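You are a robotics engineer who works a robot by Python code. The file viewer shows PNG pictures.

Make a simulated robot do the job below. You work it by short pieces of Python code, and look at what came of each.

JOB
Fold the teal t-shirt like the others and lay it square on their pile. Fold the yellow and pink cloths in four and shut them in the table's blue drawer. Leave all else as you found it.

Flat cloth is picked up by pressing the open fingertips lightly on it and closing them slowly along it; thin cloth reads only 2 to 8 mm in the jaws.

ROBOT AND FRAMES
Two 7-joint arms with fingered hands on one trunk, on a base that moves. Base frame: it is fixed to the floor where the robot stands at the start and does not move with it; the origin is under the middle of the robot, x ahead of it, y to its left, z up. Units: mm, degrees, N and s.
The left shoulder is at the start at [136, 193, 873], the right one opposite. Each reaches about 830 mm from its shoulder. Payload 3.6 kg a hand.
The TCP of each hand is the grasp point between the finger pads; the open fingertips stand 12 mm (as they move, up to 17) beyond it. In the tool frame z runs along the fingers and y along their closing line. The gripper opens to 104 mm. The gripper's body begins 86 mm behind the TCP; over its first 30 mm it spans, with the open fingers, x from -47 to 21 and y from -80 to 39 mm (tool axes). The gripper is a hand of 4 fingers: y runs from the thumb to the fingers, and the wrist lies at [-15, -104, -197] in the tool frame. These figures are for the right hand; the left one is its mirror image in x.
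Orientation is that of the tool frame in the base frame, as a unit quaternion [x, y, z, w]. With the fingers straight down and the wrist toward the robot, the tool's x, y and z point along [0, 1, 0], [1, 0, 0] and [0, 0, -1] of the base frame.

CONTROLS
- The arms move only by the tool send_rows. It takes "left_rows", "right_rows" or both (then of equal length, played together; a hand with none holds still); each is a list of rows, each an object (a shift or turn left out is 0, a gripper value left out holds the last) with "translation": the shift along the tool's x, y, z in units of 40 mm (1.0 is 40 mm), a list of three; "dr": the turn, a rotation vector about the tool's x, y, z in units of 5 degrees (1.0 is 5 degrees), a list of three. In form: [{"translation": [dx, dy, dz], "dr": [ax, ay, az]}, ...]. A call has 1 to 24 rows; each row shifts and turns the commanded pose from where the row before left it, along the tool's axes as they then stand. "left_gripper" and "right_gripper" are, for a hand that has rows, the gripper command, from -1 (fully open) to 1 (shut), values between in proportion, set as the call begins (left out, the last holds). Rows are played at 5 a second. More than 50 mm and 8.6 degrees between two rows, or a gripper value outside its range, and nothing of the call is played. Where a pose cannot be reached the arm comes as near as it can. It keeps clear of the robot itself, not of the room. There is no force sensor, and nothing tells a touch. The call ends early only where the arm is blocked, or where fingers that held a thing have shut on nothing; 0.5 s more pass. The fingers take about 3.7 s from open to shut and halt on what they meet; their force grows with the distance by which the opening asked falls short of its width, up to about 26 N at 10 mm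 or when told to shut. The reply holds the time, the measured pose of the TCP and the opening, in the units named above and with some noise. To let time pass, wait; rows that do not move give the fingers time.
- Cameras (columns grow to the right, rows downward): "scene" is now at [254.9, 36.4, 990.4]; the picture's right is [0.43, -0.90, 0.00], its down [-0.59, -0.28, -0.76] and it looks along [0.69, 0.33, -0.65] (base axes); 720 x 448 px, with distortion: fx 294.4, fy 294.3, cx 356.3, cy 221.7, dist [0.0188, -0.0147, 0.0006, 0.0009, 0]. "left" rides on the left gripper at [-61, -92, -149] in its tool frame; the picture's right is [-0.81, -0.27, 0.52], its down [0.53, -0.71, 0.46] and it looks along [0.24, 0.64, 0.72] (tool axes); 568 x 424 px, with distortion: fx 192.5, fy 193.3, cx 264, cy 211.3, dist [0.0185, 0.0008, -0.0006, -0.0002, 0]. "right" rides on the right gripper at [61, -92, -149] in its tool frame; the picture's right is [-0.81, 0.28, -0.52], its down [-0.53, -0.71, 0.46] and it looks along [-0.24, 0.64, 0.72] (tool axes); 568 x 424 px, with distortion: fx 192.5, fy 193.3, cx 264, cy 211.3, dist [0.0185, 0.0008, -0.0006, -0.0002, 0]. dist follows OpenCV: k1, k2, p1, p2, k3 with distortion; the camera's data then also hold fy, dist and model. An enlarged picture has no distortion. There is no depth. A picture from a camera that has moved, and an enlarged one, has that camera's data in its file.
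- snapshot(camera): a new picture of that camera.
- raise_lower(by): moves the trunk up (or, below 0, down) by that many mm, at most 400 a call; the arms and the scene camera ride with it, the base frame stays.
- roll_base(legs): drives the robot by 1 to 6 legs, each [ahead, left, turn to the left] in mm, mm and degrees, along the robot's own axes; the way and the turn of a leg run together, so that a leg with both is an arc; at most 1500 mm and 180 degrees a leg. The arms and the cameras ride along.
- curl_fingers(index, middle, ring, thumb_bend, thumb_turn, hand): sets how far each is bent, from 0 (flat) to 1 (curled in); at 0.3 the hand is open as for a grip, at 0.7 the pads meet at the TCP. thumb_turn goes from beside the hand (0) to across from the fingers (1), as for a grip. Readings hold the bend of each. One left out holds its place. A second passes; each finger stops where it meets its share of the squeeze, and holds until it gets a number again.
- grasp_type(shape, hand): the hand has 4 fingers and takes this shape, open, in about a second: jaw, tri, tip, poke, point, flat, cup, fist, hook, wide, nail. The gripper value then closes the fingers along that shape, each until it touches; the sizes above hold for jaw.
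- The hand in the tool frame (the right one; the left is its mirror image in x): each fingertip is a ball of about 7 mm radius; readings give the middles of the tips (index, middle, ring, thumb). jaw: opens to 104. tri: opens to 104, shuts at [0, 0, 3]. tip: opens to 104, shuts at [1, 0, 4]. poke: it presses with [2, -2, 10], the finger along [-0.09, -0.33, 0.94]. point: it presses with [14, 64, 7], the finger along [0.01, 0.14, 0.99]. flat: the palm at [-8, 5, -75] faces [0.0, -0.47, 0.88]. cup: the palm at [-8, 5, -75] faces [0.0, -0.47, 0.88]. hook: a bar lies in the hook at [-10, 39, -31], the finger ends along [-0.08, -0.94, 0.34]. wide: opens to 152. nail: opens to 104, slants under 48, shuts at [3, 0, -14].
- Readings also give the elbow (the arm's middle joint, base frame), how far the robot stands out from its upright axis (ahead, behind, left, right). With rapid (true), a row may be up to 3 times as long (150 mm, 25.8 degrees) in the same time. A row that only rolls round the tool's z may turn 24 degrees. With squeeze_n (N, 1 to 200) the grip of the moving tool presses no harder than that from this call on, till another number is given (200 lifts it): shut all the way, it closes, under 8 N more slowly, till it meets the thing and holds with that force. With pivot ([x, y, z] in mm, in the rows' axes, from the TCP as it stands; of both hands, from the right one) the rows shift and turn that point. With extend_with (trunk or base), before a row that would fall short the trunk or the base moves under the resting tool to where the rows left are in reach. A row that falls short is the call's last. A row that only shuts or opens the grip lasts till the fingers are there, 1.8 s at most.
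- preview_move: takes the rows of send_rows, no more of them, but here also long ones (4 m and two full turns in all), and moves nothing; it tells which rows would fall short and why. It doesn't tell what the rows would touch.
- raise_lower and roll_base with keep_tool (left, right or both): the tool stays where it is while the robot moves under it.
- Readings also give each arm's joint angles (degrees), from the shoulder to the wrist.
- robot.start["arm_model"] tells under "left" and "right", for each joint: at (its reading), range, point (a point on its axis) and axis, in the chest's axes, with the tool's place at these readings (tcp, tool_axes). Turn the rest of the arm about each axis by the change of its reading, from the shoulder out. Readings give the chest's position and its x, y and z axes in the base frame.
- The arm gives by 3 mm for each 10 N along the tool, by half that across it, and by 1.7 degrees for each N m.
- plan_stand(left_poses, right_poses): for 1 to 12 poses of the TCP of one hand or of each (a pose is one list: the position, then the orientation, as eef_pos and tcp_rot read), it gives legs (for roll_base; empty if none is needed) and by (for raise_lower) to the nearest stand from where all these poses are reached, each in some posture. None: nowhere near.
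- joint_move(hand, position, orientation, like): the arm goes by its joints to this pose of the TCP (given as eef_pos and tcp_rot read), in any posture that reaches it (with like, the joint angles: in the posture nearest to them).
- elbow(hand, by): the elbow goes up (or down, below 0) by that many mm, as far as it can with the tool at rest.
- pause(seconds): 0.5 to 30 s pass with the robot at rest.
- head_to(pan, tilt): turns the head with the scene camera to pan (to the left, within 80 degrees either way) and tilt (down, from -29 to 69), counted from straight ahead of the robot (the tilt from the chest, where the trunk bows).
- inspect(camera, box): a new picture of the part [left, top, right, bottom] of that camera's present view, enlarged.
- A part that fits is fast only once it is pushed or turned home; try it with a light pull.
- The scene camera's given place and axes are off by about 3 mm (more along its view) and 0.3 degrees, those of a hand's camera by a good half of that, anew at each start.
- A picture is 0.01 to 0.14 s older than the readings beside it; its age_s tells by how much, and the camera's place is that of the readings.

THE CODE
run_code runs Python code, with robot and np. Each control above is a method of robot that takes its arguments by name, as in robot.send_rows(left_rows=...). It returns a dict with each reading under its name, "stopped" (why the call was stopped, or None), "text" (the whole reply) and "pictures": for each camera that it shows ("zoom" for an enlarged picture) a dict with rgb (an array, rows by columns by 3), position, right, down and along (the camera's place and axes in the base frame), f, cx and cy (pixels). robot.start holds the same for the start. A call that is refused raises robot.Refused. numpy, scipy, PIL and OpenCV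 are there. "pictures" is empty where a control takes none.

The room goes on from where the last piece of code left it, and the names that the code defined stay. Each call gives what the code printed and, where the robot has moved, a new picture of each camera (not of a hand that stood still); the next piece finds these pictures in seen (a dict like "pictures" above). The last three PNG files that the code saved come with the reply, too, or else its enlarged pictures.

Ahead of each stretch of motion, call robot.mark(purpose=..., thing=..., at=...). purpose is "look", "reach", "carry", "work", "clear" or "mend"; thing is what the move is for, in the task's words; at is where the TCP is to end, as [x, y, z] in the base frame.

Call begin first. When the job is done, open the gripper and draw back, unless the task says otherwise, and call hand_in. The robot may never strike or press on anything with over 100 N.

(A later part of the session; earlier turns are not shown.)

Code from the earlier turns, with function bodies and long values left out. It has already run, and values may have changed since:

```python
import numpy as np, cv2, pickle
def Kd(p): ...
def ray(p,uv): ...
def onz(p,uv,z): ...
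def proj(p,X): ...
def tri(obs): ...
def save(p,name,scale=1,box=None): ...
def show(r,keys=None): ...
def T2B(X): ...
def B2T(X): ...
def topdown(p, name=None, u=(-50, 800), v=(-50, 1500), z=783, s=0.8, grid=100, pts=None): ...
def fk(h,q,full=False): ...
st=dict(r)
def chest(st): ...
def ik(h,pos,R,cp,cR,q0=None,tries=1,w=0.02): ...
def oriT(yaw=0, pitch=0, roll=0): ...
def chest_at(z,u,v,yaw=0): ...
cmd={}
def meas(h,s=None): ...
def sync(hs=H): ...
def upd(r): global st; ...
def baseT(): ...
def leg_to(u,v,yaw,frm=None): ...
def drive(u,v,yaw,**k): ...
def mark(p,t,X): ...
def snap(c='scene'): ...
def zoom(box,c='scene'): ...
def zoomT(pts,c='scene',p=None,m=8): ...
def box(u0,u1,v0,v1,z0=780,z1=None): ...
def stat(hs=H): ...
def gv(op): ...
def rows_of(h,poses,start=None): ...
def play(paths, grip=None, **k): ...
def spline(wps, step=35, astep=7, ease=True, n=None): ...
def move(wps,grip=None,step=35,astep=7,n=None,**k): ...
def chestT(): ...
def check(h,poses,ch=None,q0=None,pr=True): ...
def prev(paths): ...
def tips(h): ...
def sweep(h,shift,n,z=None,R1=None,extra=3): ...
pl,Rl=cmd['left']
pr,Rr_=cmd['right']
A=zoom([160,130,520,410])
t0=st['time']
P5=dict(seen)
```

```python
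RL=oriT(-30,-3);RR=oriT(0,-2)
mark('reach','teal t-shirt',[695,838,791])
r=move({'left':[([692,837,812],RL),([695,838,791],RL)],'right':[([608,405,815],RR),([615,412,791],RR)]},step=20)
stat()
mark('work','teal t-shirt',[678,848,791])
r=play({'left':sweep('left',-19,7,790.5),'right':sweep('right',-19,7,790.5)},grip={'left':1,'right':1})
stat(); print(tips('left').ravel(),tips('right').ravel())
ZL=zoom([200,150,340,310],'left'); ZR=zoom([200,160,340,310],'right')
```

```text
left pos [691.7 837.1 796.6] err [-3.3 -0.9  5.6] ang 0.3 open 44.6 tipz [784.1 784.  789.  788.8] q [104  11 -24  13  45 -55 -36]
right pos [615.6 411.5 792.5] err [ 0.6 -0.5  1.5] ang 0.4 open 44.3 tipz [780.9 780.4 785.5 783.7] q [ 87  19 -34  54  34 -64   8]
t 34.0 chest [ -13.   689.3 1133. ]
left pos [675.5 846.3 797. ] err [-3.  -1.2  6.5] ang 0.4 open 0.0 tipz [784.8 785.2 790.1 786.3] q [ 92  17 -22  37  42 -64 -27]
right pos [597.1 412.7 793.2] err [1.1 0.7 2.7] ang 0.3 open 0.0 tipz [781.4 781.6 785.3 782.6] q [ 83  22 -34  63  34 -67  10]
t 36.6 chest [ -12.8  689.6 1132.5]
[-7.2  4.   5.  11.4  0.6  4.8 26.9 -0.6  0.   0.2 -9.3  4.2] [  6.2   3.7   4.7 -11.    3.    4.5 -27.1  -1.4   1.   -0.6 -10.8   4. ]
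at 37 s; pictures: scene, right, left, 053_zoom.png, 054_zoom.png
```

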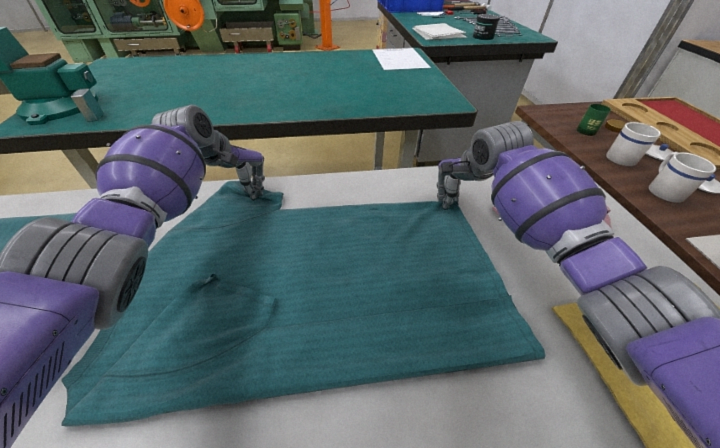

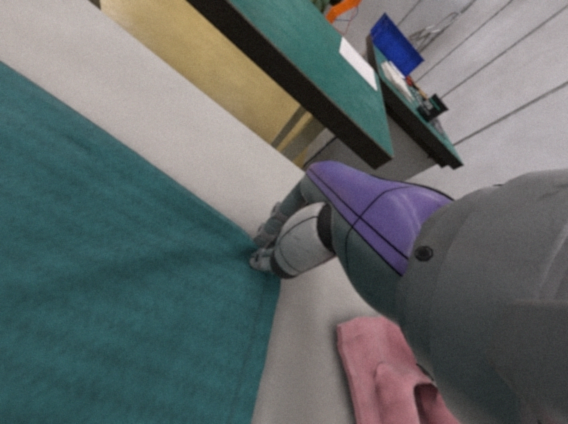

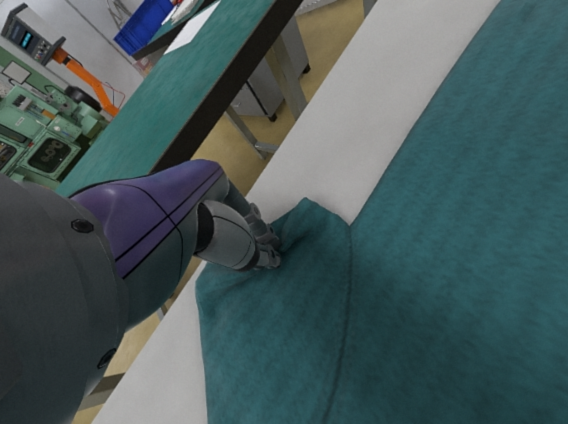

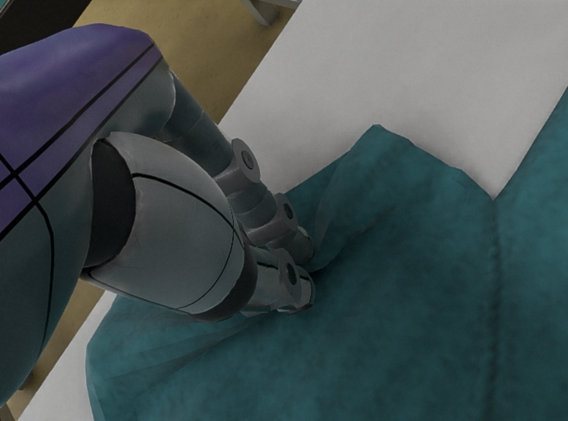

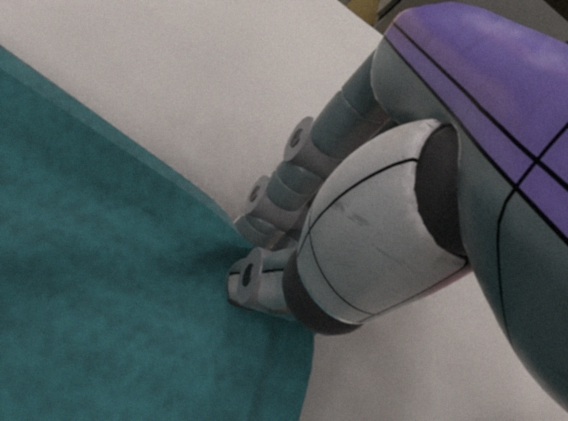

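```python
sync(['left'])
mark('work','teal t-shirt',[600,850,890])
r=move({'left':[([660,848,830],oriT(-30,0)),([600,850,890],oriT(-28,5))],'right':[([590,412,815],oriT(0,2)),([560,412,848],oriT(0,10))]},step=22)
stat(); print(tips('left').ravel(),tips('right').ravel())
ZL=zoom([150,130,400,380],'left')
A=zoom([150,120,500,290])
```

```text
left pos [599.6 850.3 889.2] err [-0.4  0.3 -0.8] ang 0.5 open 0.0 tipz [877.5 877.5 882.1 878.7] q [ 75  29 -16  87  43 -81  -6]
right pos [560.  412.3 847.5] err [ 0.   0.3 -0.5] ang 0.2 open 0.0 tipz [837.6 835.1 839.3 835.2] q [ 72  31 -29  91  30 -68  20]
t 38.7 chest [ -12.2  689.3 1132.5]
[-5.6  1.   4.8 11.4  0.6  4.8 26.5 -0.6  0.1  1.4 -5.4  3.1] [  5.6   5.4   3.9  -9.5   4.8   6.3 -27.1  -1.4   1.    0.7  -8.8   3.8]
at 39 s; pictures: scene, right, left, 057_zoom.png, 058_zoom.png
```

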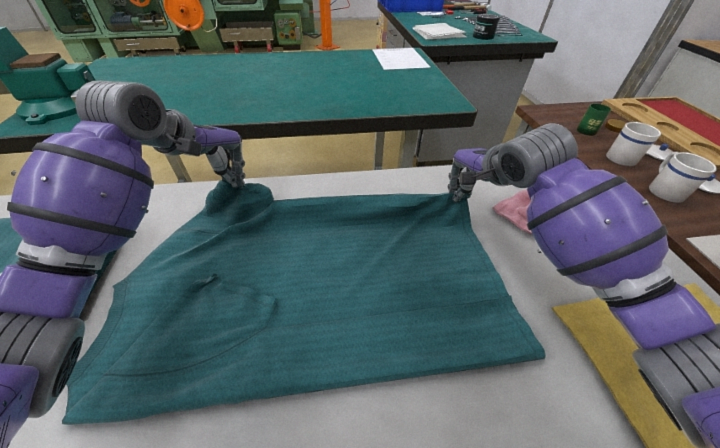

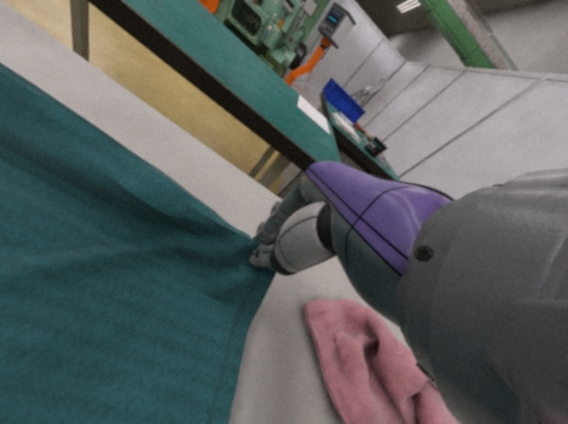

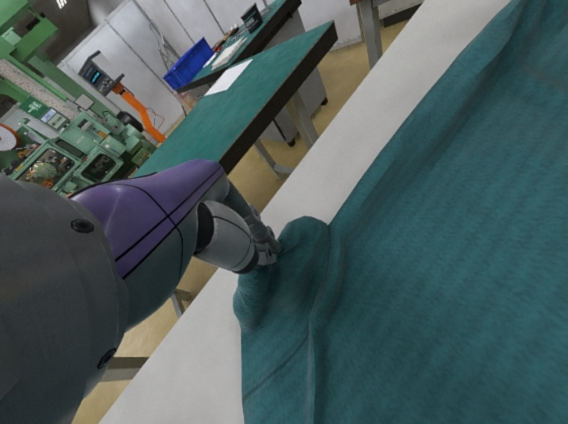

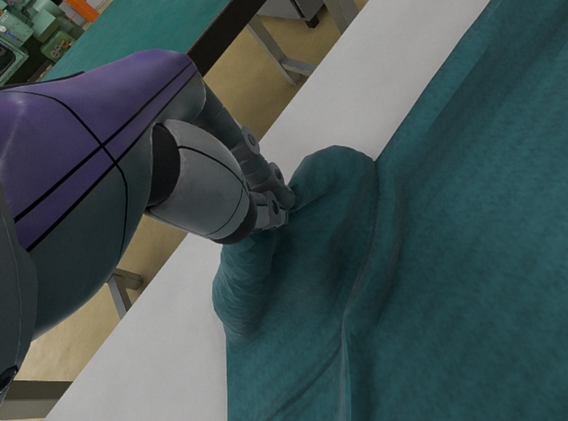

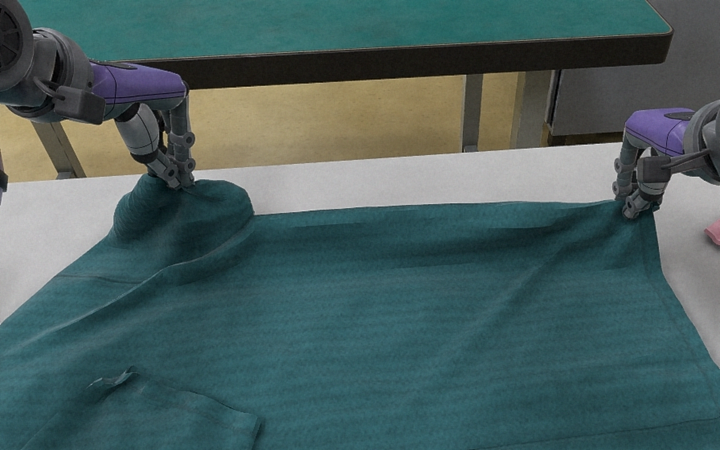

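```python
mark('work','teal t-shirt',[345,850,830])
r=move({'left':[([518,852,935],oriT(-28,8)),([425,852,892],oriT(-32,10)),([345,850,830],oriT(-35,12))],'right':[([518,412,866],oriT(0,15)),([468,412,846],oriT(0,24)),([430,412,815],oriT(0,30))]},step=25)
stat(); print(tips('left').ravel(),tips('right').ravel())
topdown(snap(),'a.png',u=(150,700),v=(330,1130),z=790,s=1.2,grid=50);
```

```text
left pos [345.  849.5 830.3] err [-0.  -0.5  0.3] ang 0.6 open 0.0 tipz [818.8 818.8 823.2 819.2] q [ 15  36   9 143  45 -72   0]
right pos [429.9 412.  814.7] err [-0.1 -0.  -0.3] ang 0.2 open 0.0 tipz [807.  804.7 806.2 800. ] q [ 29  42 -14 124   7 -45  36]
t 42.1 chest [ -12.2  689.3 1132.4]
[-5.6  1.   4.8 11.4  0.6  4.8 26.5 -0.6  0.1  1.4 -5.4  3.1] [  5.6   5.4   3.9  -9.5   4.8   6.3 -27.1  -1.4   1.    0.7  -8.8   3.8]
at 42 s; pictures: scene, right, left, a.png
```

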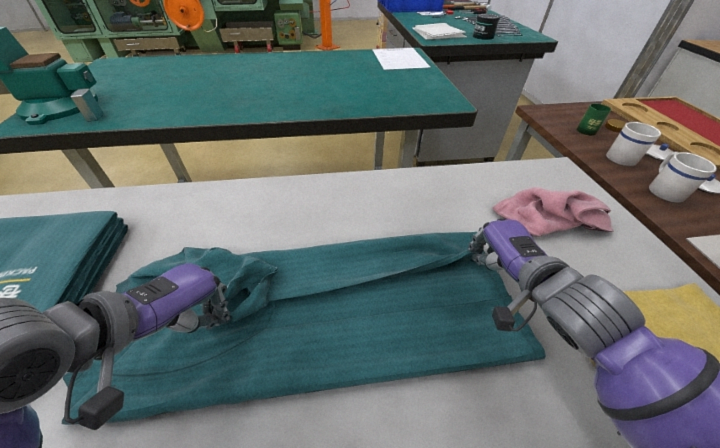

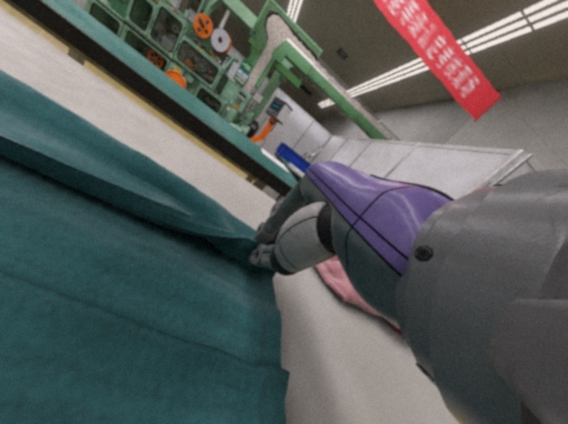

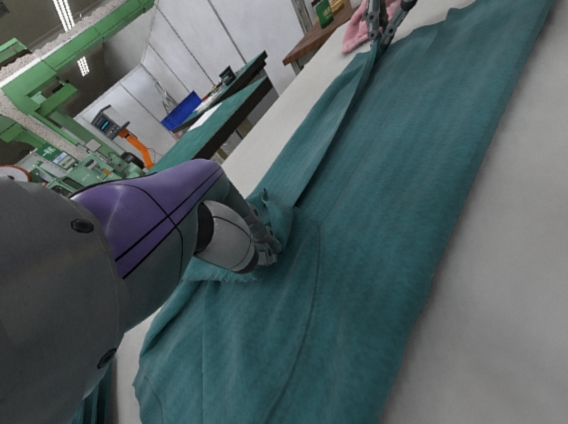

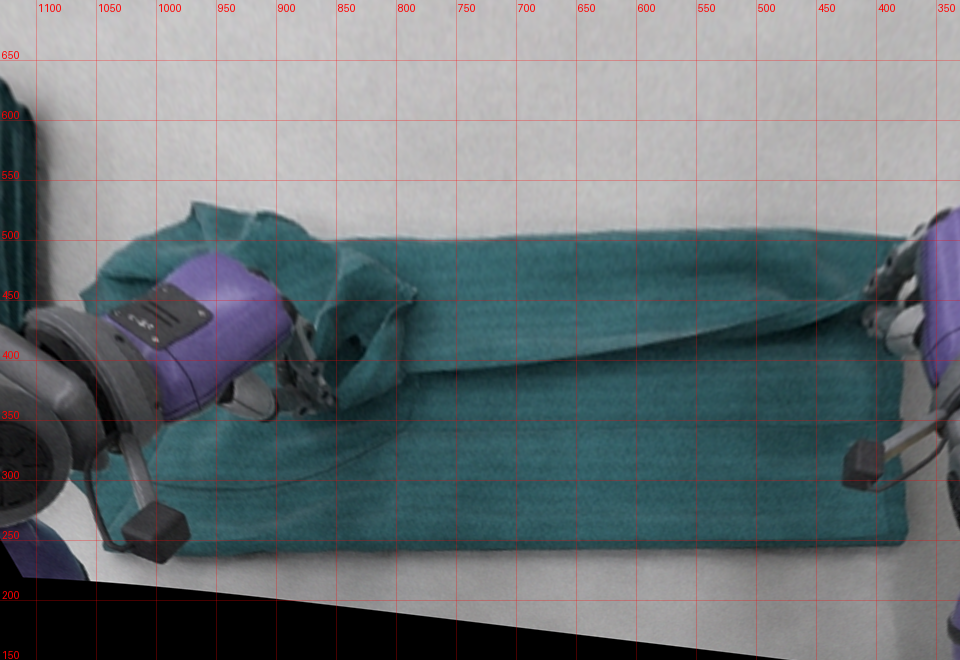

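```python
A=zoom([90,220,320,370]);B=zoom([330,190,560,370]);C=zoom([130,120,380,420],'left')
```

```text
at 42 s; pictures: 063_zoom.png, 064_zoom.png, 065_zoom.png
```

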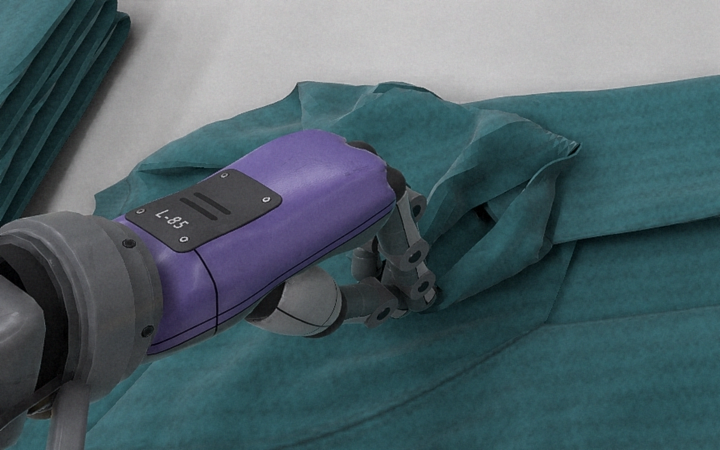

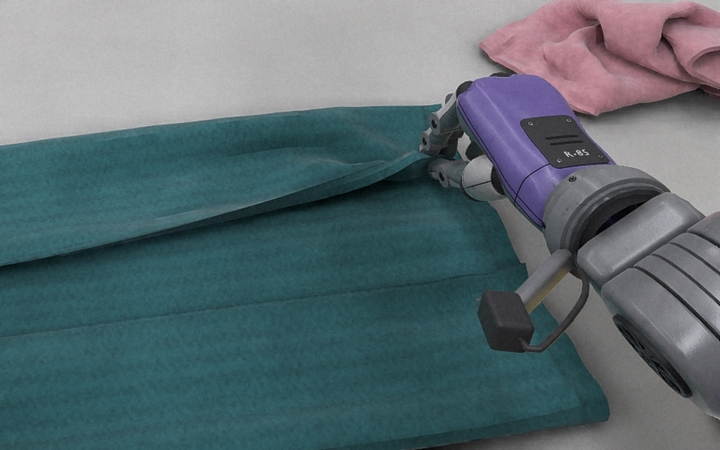

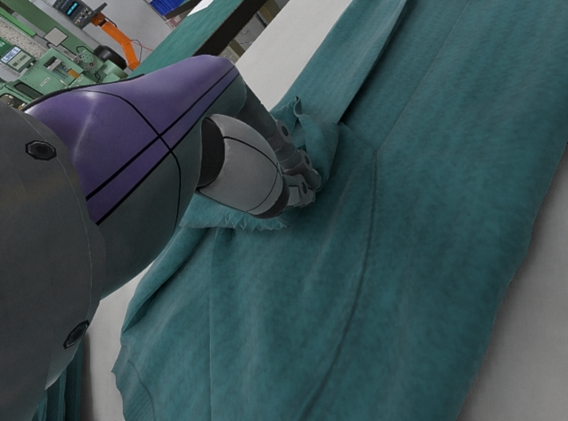

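```python
mark('mend','teal t-shirt sleeve',[430,890,930])
pl,Rl=cmd['left']
r=play({'left':[(pl,Rl)]*3+[(pl+[0,0,5],Rl)]},grip={'left':gv(40)})
r=move({'left':[([360,855,875],oriT(-33,6)),([430,890,930],oriT(-25,0))]},step=30)
stat(['left'])
A=zoom([90,200,320,370]);C=zoom([130,120,380,420],'left')
```

```text
left pos [429.9 889.3 930.7] err [-0.1 -0.7  0.7] ang 0.5 open 40.1 tipz [919.1 919.8 924.1 920.7] q [  57   45   -3  127   54 -100   16]
t 46.1 chest [ -12.3  689.4 1132.4]
at 46 s; pictures: scene, left, 068_zoom.png, 069_zoom.png
```

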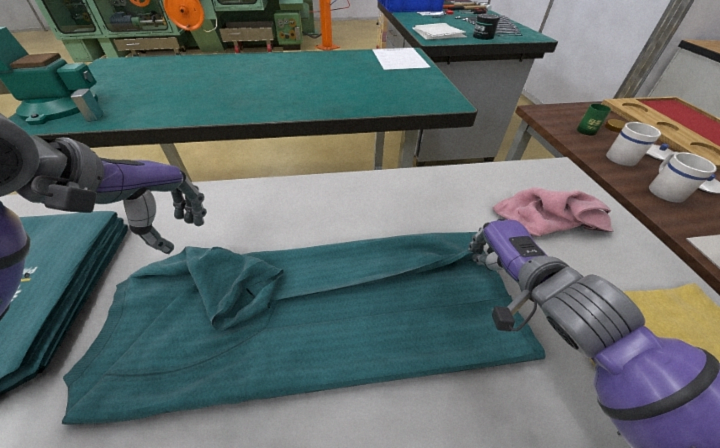

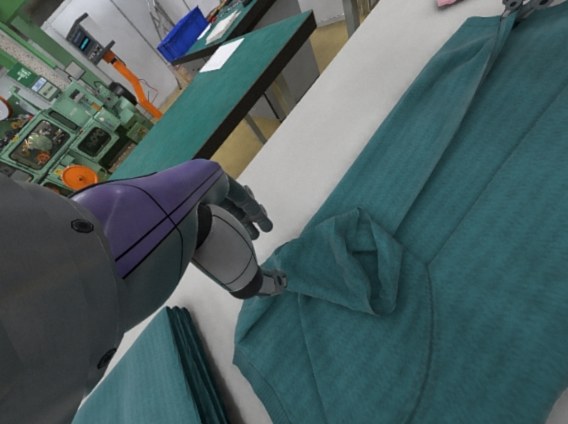

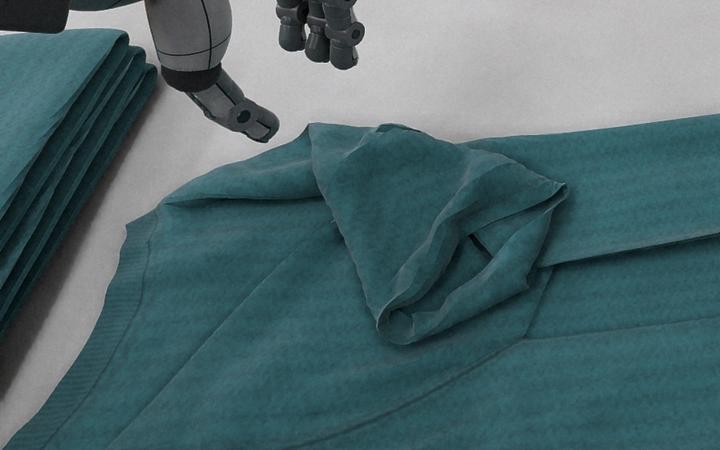

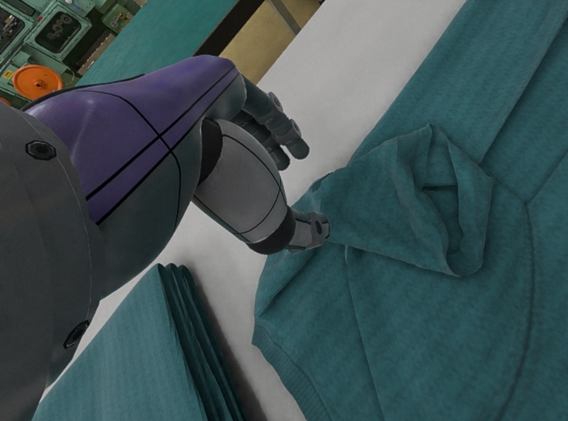

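```python
A2=zoom([185,270,295,340]);C2=zoom([320,195,420,325],'left')
save(A2,'a.png',1.5);save(C2,'b.png',1.5)
for a,c in [((566,186),(431,124)),((395,343),(462,275)),((527,337),(524,203))]:
    X,e=tri([(A,a),(C,c)]);print(B2T(X),e)
topdown(A,'c.png',u=(230,560),v=(720,1100),z=800,s=2.2,grid=50);
```

```text
[437.9 768.  805.3] [array([-0.6,  1.4]), array([-0.5, -0.8])]
[347.6 869.2 786.4] [array([-2.9,  2.6]), array([-0.7, -2.8])]
[342.5 790.1 785.7] [array([-1.5,  2. ]), array([-0.8, -1.7])]
at 46 s; pictures: a.png, b.png, c.png
```

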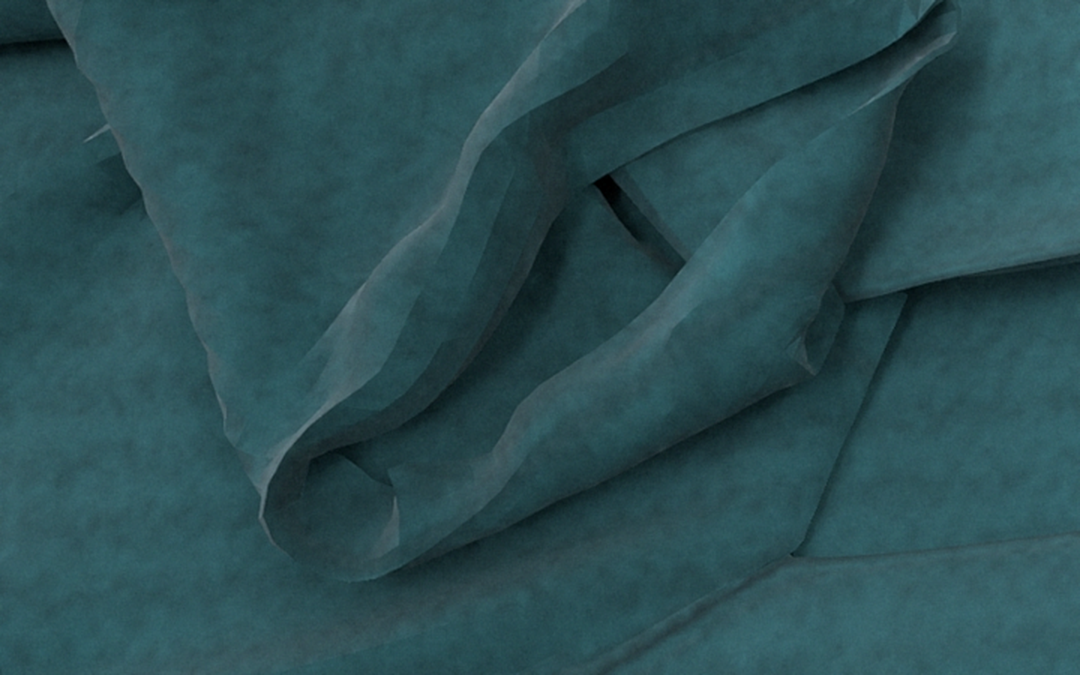

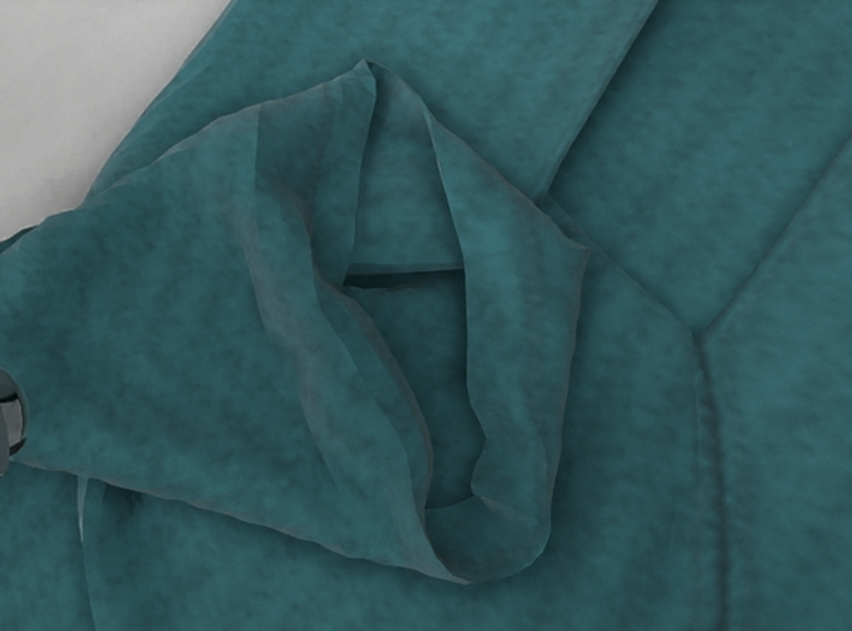

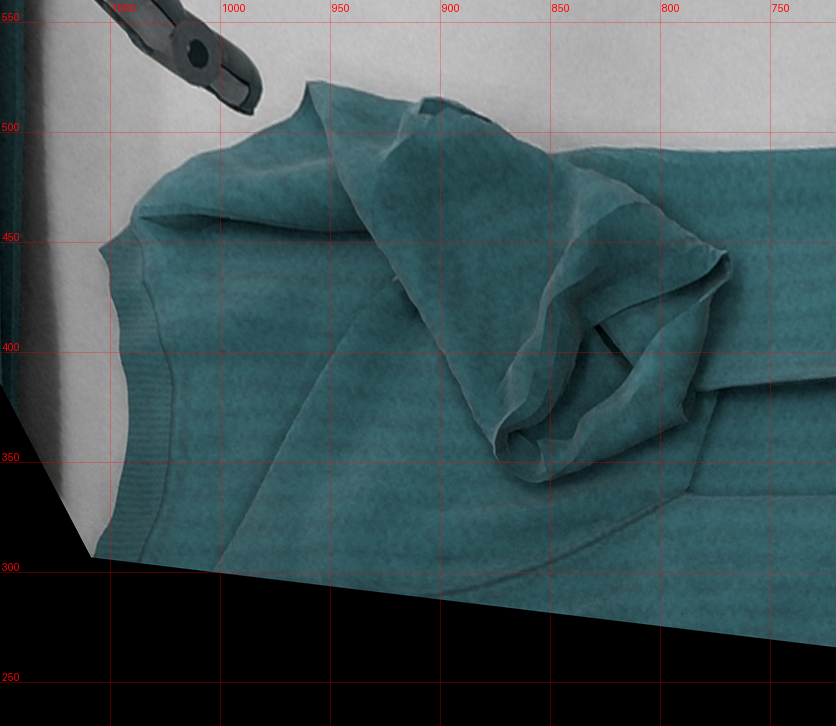

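```python
RL=oriT(-45,0)
check('left',[([358,874,850],RL),([358,874,800],RL)])
mark('mend','teal t-shirt sleeve',[358,874,800])
r=move({'left':[([362,876,850],RL),([357,875,800],RL)]},step=30)
stat(['left'])
A=zoom([150,240,310,360]);C=zoom([190,150,350,330],'left')
```

```text
left err [0 0] q end [ 25  41   4 130  55 -81 -12]
left pos [356.6 873.9 800.6] err [-0.4 -1.1  0.6] ang 0.3 open 40.1 tipz [789.1 789.7 794.1 790.5] q [ 25  42   4 131  55 -80 -11]
t 47.9 chest [ -12.4  689.4 1133.1]
at 48 s; pictures: scene, left, 074_zoom.png, 075_zoom.png
```

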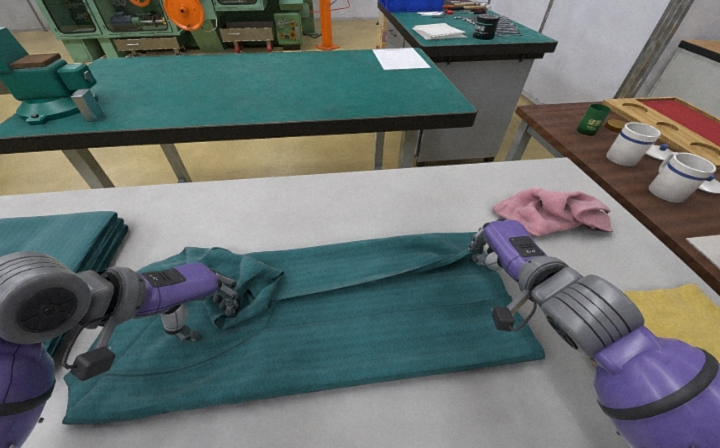

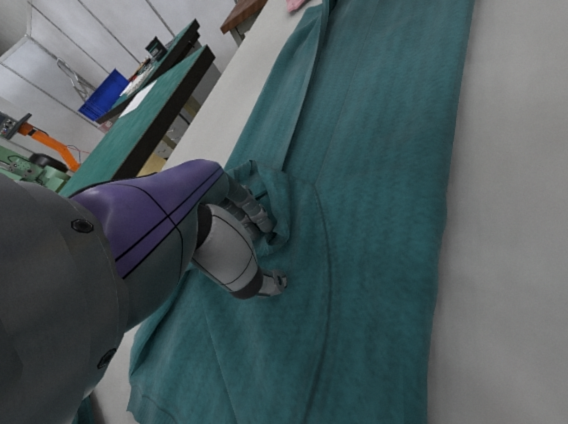

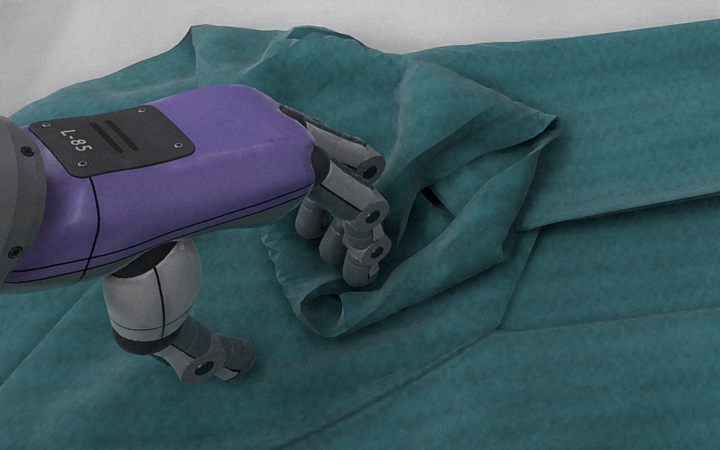

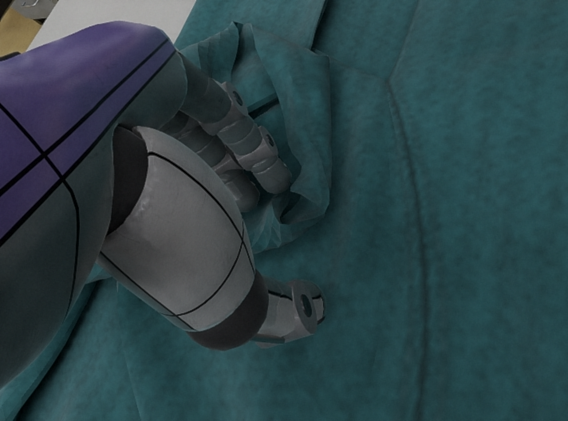

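```python
r=play({'left':sweep('left',8,6,799)},grip={'left':1})
stat(['left']);print(tips('left').ravel())
r=move({'left':[([380,875,840],RL),([430,890,895],oriT(-35,0))]},step=25)
stat(['left']);print(tips('left').ravel())
A=zoom([110,170,330,360]);C=zoom([170,130,400,400],'left')
```

```text
left pos [362.4 868.8 800. ] err [-0.2 -0.5  1. ] ang 0.3 open 0.0 tipz [788.9 787.9 791.9 788.5] q [ 27  41   2 130  54 -80 -10]
t 50.1 chest [ -12.5  689.3 1133.1]
[-6.3  4.3  4.1 10.8  3.1  5.1 26.3 -0.4  1.2  1.5 -7.3  4.5]
left pos [430.3 888.9 896. ] err [ 0.3 -1.1  1. ] ang 0.2 open 0.0 tipz [885.9 883.2 887.8 885.2] q [ 51  45  -1 123  58 -92   2]
t 52.0 chest [ -12.4  689.3 1133.1]
[-6.8  0.9  3.1 10.1  3.7  5.8 26.3 -0.4  1.2  2.1 -6.7  3.8]
at 52 s; pictures: scene, left, 079_zoom.png, 080_zoom.png
```

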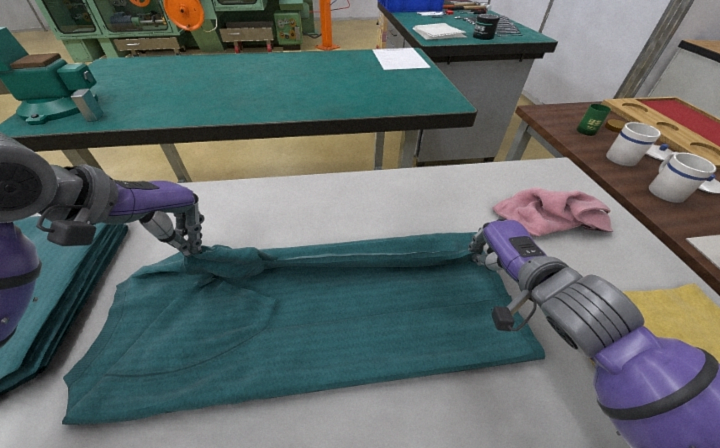

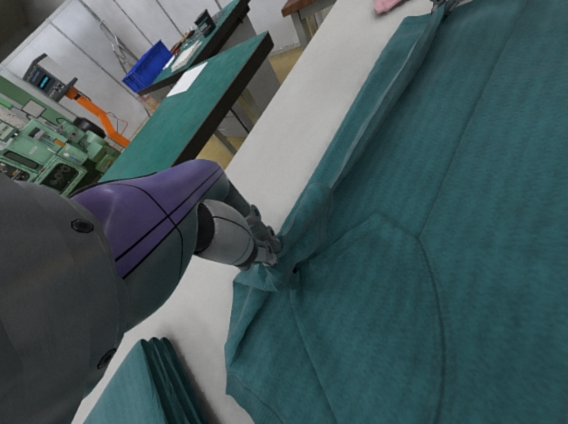

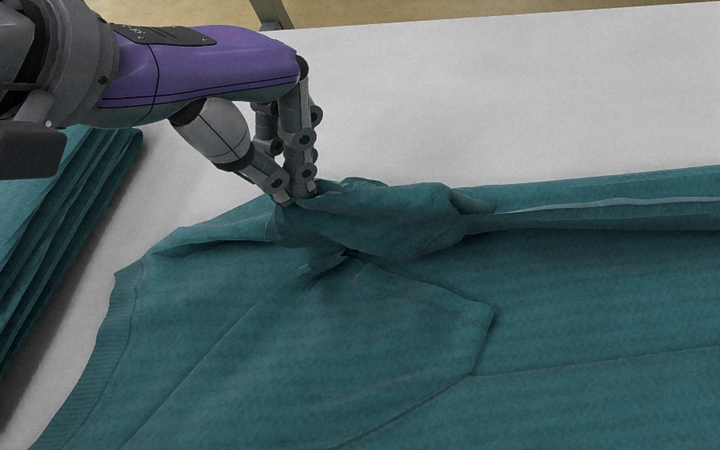

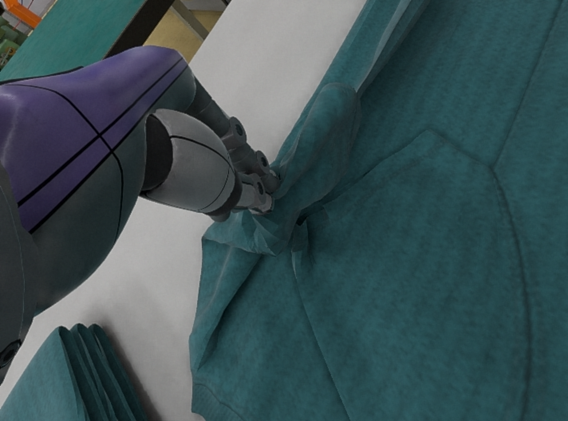

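```python
mark('mend','teal t-shirt sleeve',[640,905,935])
pth=spline({'left':[([520,903,975],oriT(-15,0)),([590,906,965],oriT(-5,0)),([640,908,935],oriT(0,0))],'right':[([505,412,864],oriT(0,16)),([545,412,858],oriT(0,10)),([570,412,842],oriT(0,5))]},step=25)
check('left',pth['left'])
r=play(pth)
stat();print(tips('left').ravel())
A=zoom([90,100,330,340]);C=zoom([170,130,400,400],'left')
```

```text
left err [0 0 0 0 0 0 0 0 0 0 0 0] q end [ 88  30 -22  76  30 -87  17]
left pos [640.  907.6 934.9] err [-0.  -0.4 -0.1] ang 0.2 open 0.0 tipz [924.8 922.1 926.8 924.1] q [ 89  31 -25  76  32 -87  18]
right pos [569.8 412.1 841.3] err [-0.2  0.1 -0.7] ang 0.3 open 0.0 tipz [830.9 828.4 833.1 829.7] q [ 77  30 -31  84  33 -71  18]
t 55.1 chest [ -12.3  689.2 1132.9]
[-6.8  0.9  3.1 10.1  3.7  5.8 26.3 -0.4  1.2  2.5 -5.   3.8]
at 55 s; pictures: scene, right, left, 083_zoom.png, 084_zoom.png
```

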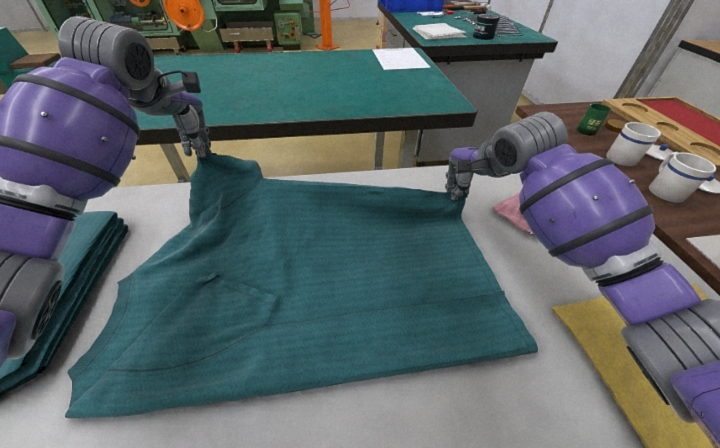

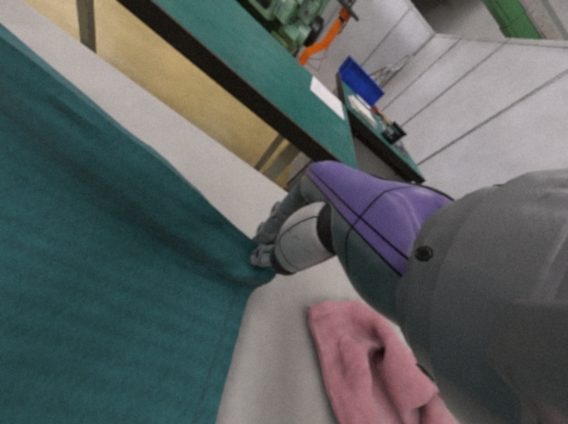

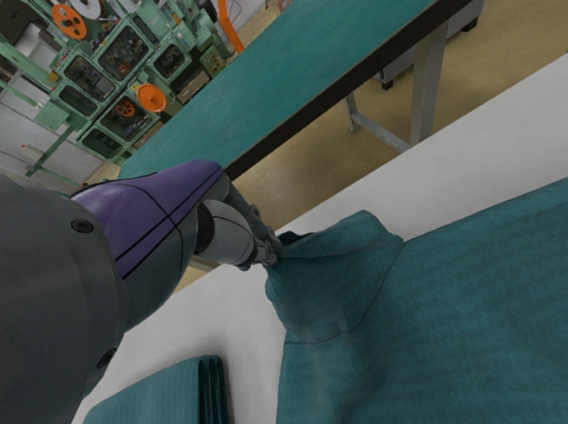

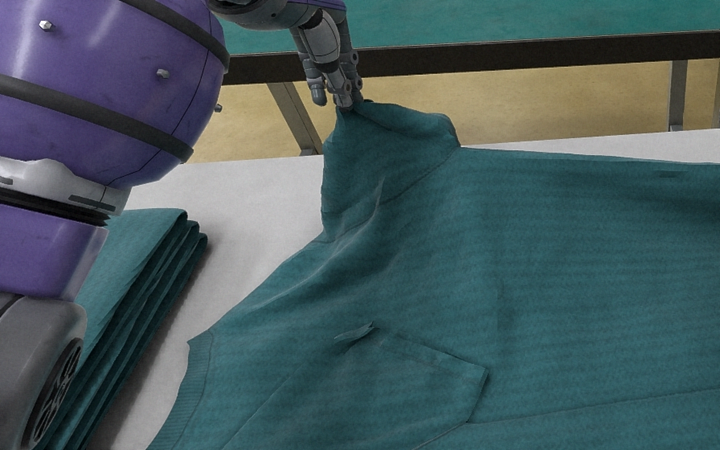

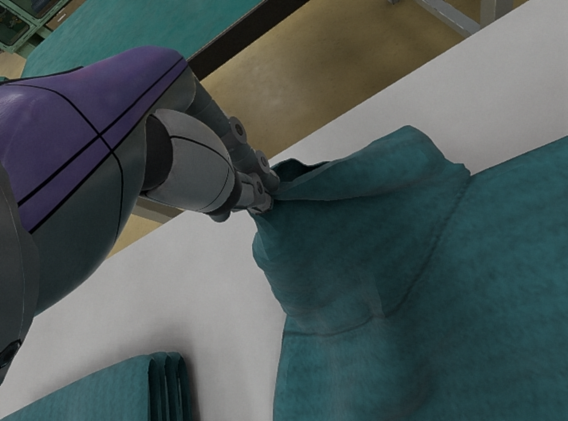

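```python
S=snap();Lc=snap('left')
topdown(S,'a.png',u=(200,750),v=(330,1130),z=786,s=1.2,grid=50);
print(B2T(onz(S,[(66,416),(537,351),(67,373),(119,282),(505,290)],785)))
for a,c in [((325,238),(287,316)),((460,147),(470,176)),((443,114),(410,126))]:
    X,e=tri([(A,a),(C,c)]);print(B2T(X),e)
```

```text
[[ 251.  1045.5  785. ]
 [ 257.9  380.8  785. ]
 [ 308.7 1073.4  785. ]
 [ 464.2 1065.4  785. ]
 [ 364.4  378.5  785. ]]
[598.4 980.2 780. ] [array([-2.7, -0.1]), array([ 2.6, -1.7])]
[606.1 802.1 887.3] [array([-1.3,  0.9]), array([ 1.5, -2.6])]
[636.3 815.5 911.5] [array([ 0.7, -0.5]), array([-0.7,  1.6])]
at 56 s; pictures: a.png
```

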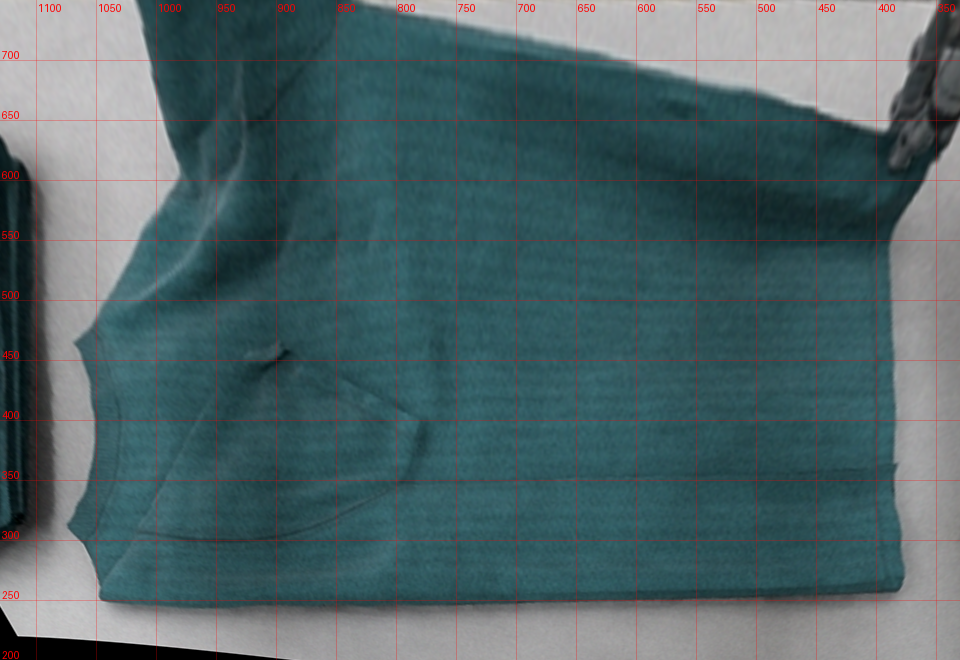

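```python
mark('work','teal t-shirt',[520,868,985])
r=move({'left':[([590,880,968],oriT(-8,0)),([520,868,985],oriT(-15,3))],'right':[([553,410,858],oriT(0,10)),([530,410,866],oriT(0,15))]},step=25)
stat();print(tips('left').ravel())
A=zoom([90,100,330,340]);C=zoom([170,130,400,400],'left')
```

```text
left pos [519.8 867.5 985.1] err [-0.2 -0.5  0.1] ang 0.4 open 0.0 tipz [975.  972.2 976.9 973.9] q [  78   38  -17  111   45 -101   21]
right pos [530.3 410.  865.6] err [ 0.3  0.  -0.4] ang 0.2 open 0.0 tipz [856.2 853.8 857.3 852.7] q [ 66  37 -27 103  28 -68  25]
t 58.0 chest [ -12.3  689.4 1132.9]
[-7.2  0.9  3.1 10.4  5.3  6.2 26.3 -0.4  1.2  1.3 -3.7  4. ]
at 58 s; pictures: scene, right, left, 089_zoom.png, 090_zoom.png
```

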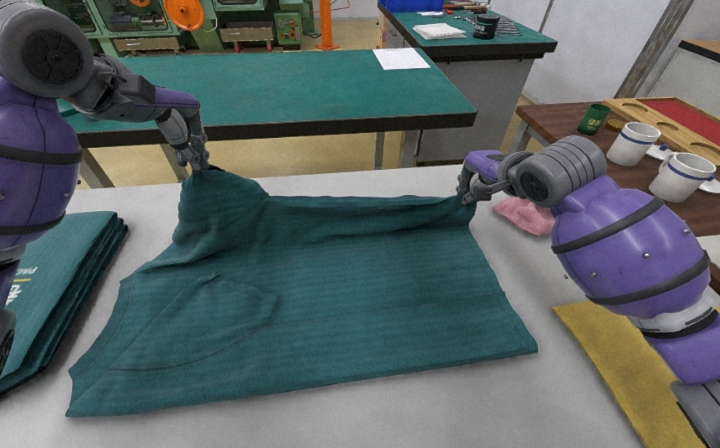

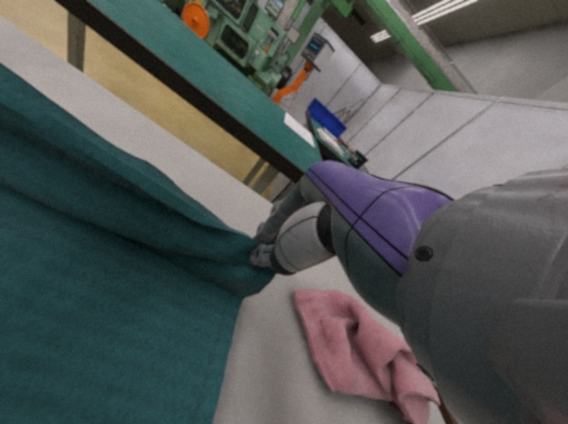

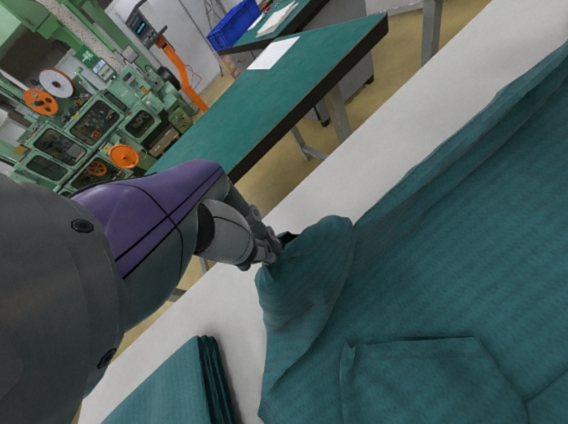

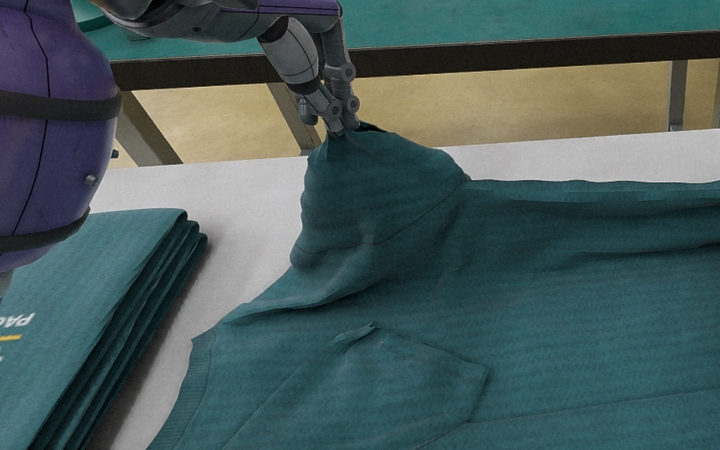

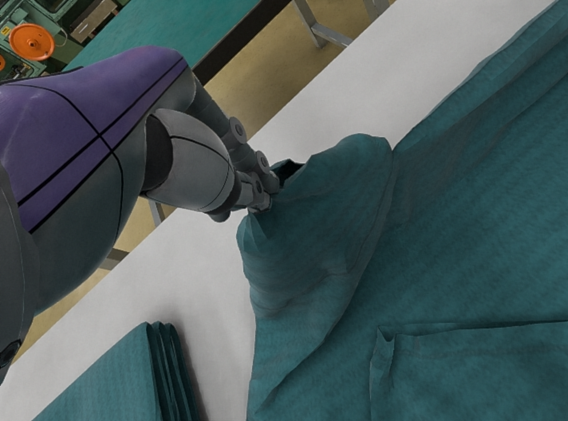

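```python
def enh(p,name,scale=1.5,lo=1,hi=99):
    g=p['rgb'].astype(float)
    m=(g[...,1]>g[...,0]*1.25)
    if m.sum()<100: m=np.ones(g.shape[:2],bool)
    a,b=np.percentile(g[...,1][m],[lo,hi]); o=np.clip((g-a*.8)/(b-a*.8)*230,0,255).astype('u1')
    save(o,name,scale)
A=zoom([110,150,300,300]);C=zoom([220,190,400,424],'left')
enh(A,'a.png');enh(C,'b.png',1.8)
```

```text
at 59 s; pictures: a.png, b.png
```

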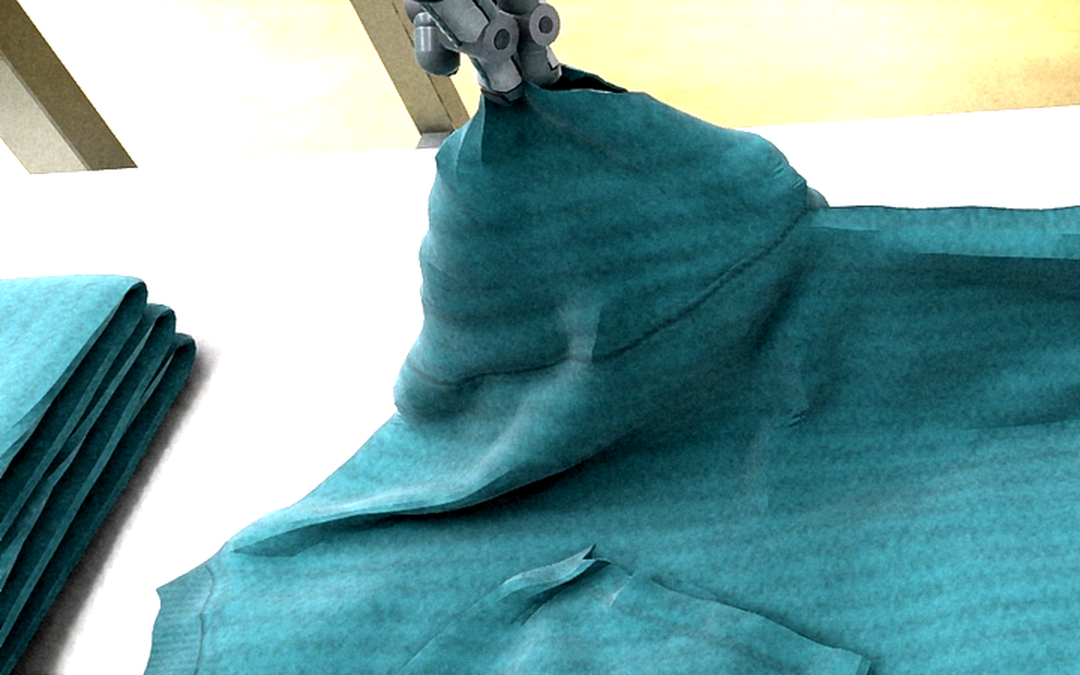

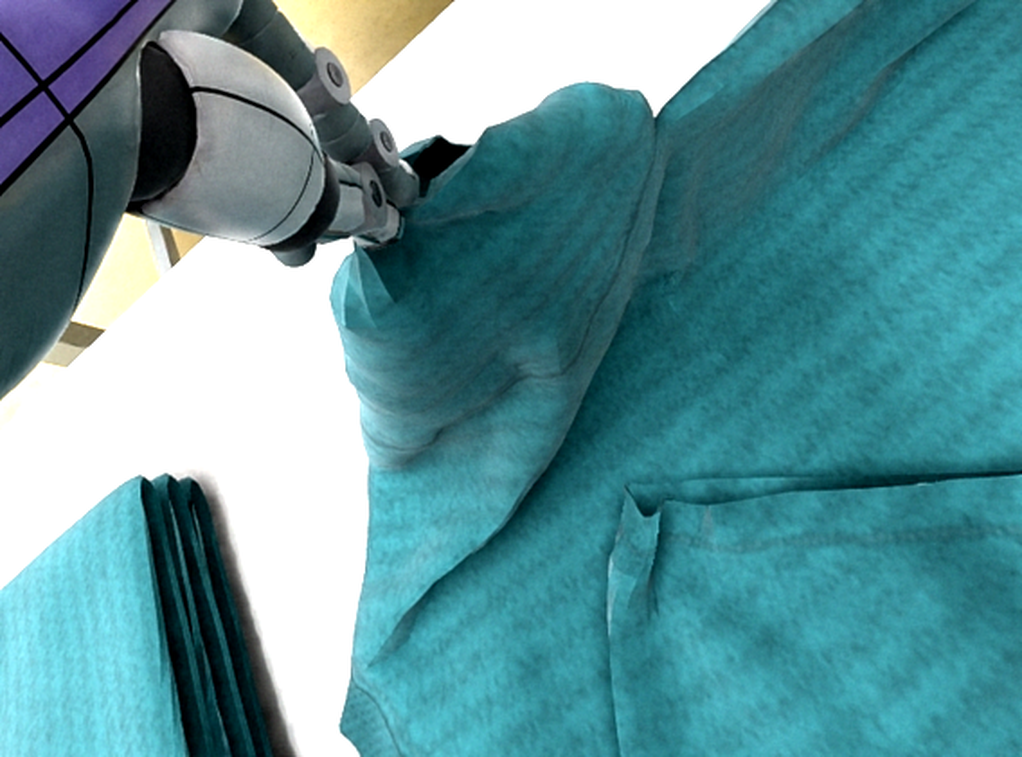

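```python
mark('work','teal t-shirt',[345,880,825])
pth=spline({'left':[([430,880,925],oriT(-25,6)),([345,880,825],oriT(-35,8))],'right':[([482,408,846],oriT(0,24)),([447,408,812],oriT(0,30))]},step=25)
check('left',pth['left'])
r=play(pth)
stat();print(tips('left').ravel())
topdown(snap(),'a.png',u=(200,650),v=(330,1130),z=790,s=1.2,grid=50);
A=zoom([90,200,320,370]);enh(A,'b.png',1.3)
```

```text
left err [0 0 0 0 0 0 0 0 0 0 0 0] q end [ 14  40  14 140  51 -72  -3]
left pos [344.8 878.9 825.6] err [-0.2 -1.1  0.6] ang 0.3 open 0.0 tipz [815.8 813.2 817.3 813.8] q [ 13  43  12 140  51 -70   0]
right pos [447.7 408.  811.5] err [ 0.7 -0.  -0.5] ang 0.3 open 0.0 tipz [803.7 801.5 803.1 796.8] q [ 33  42 -16 120   8 -44  36]
t 61.4 chest [ -12.2  689.3 1132.4]
[-6.7 -0.1  2.8 10.4  5.3  6.2 26.3 -0.4  1.2  3.6 -4.4  4.2]
at 62 s; pictures: scene, right, left, a.png, b.png
```

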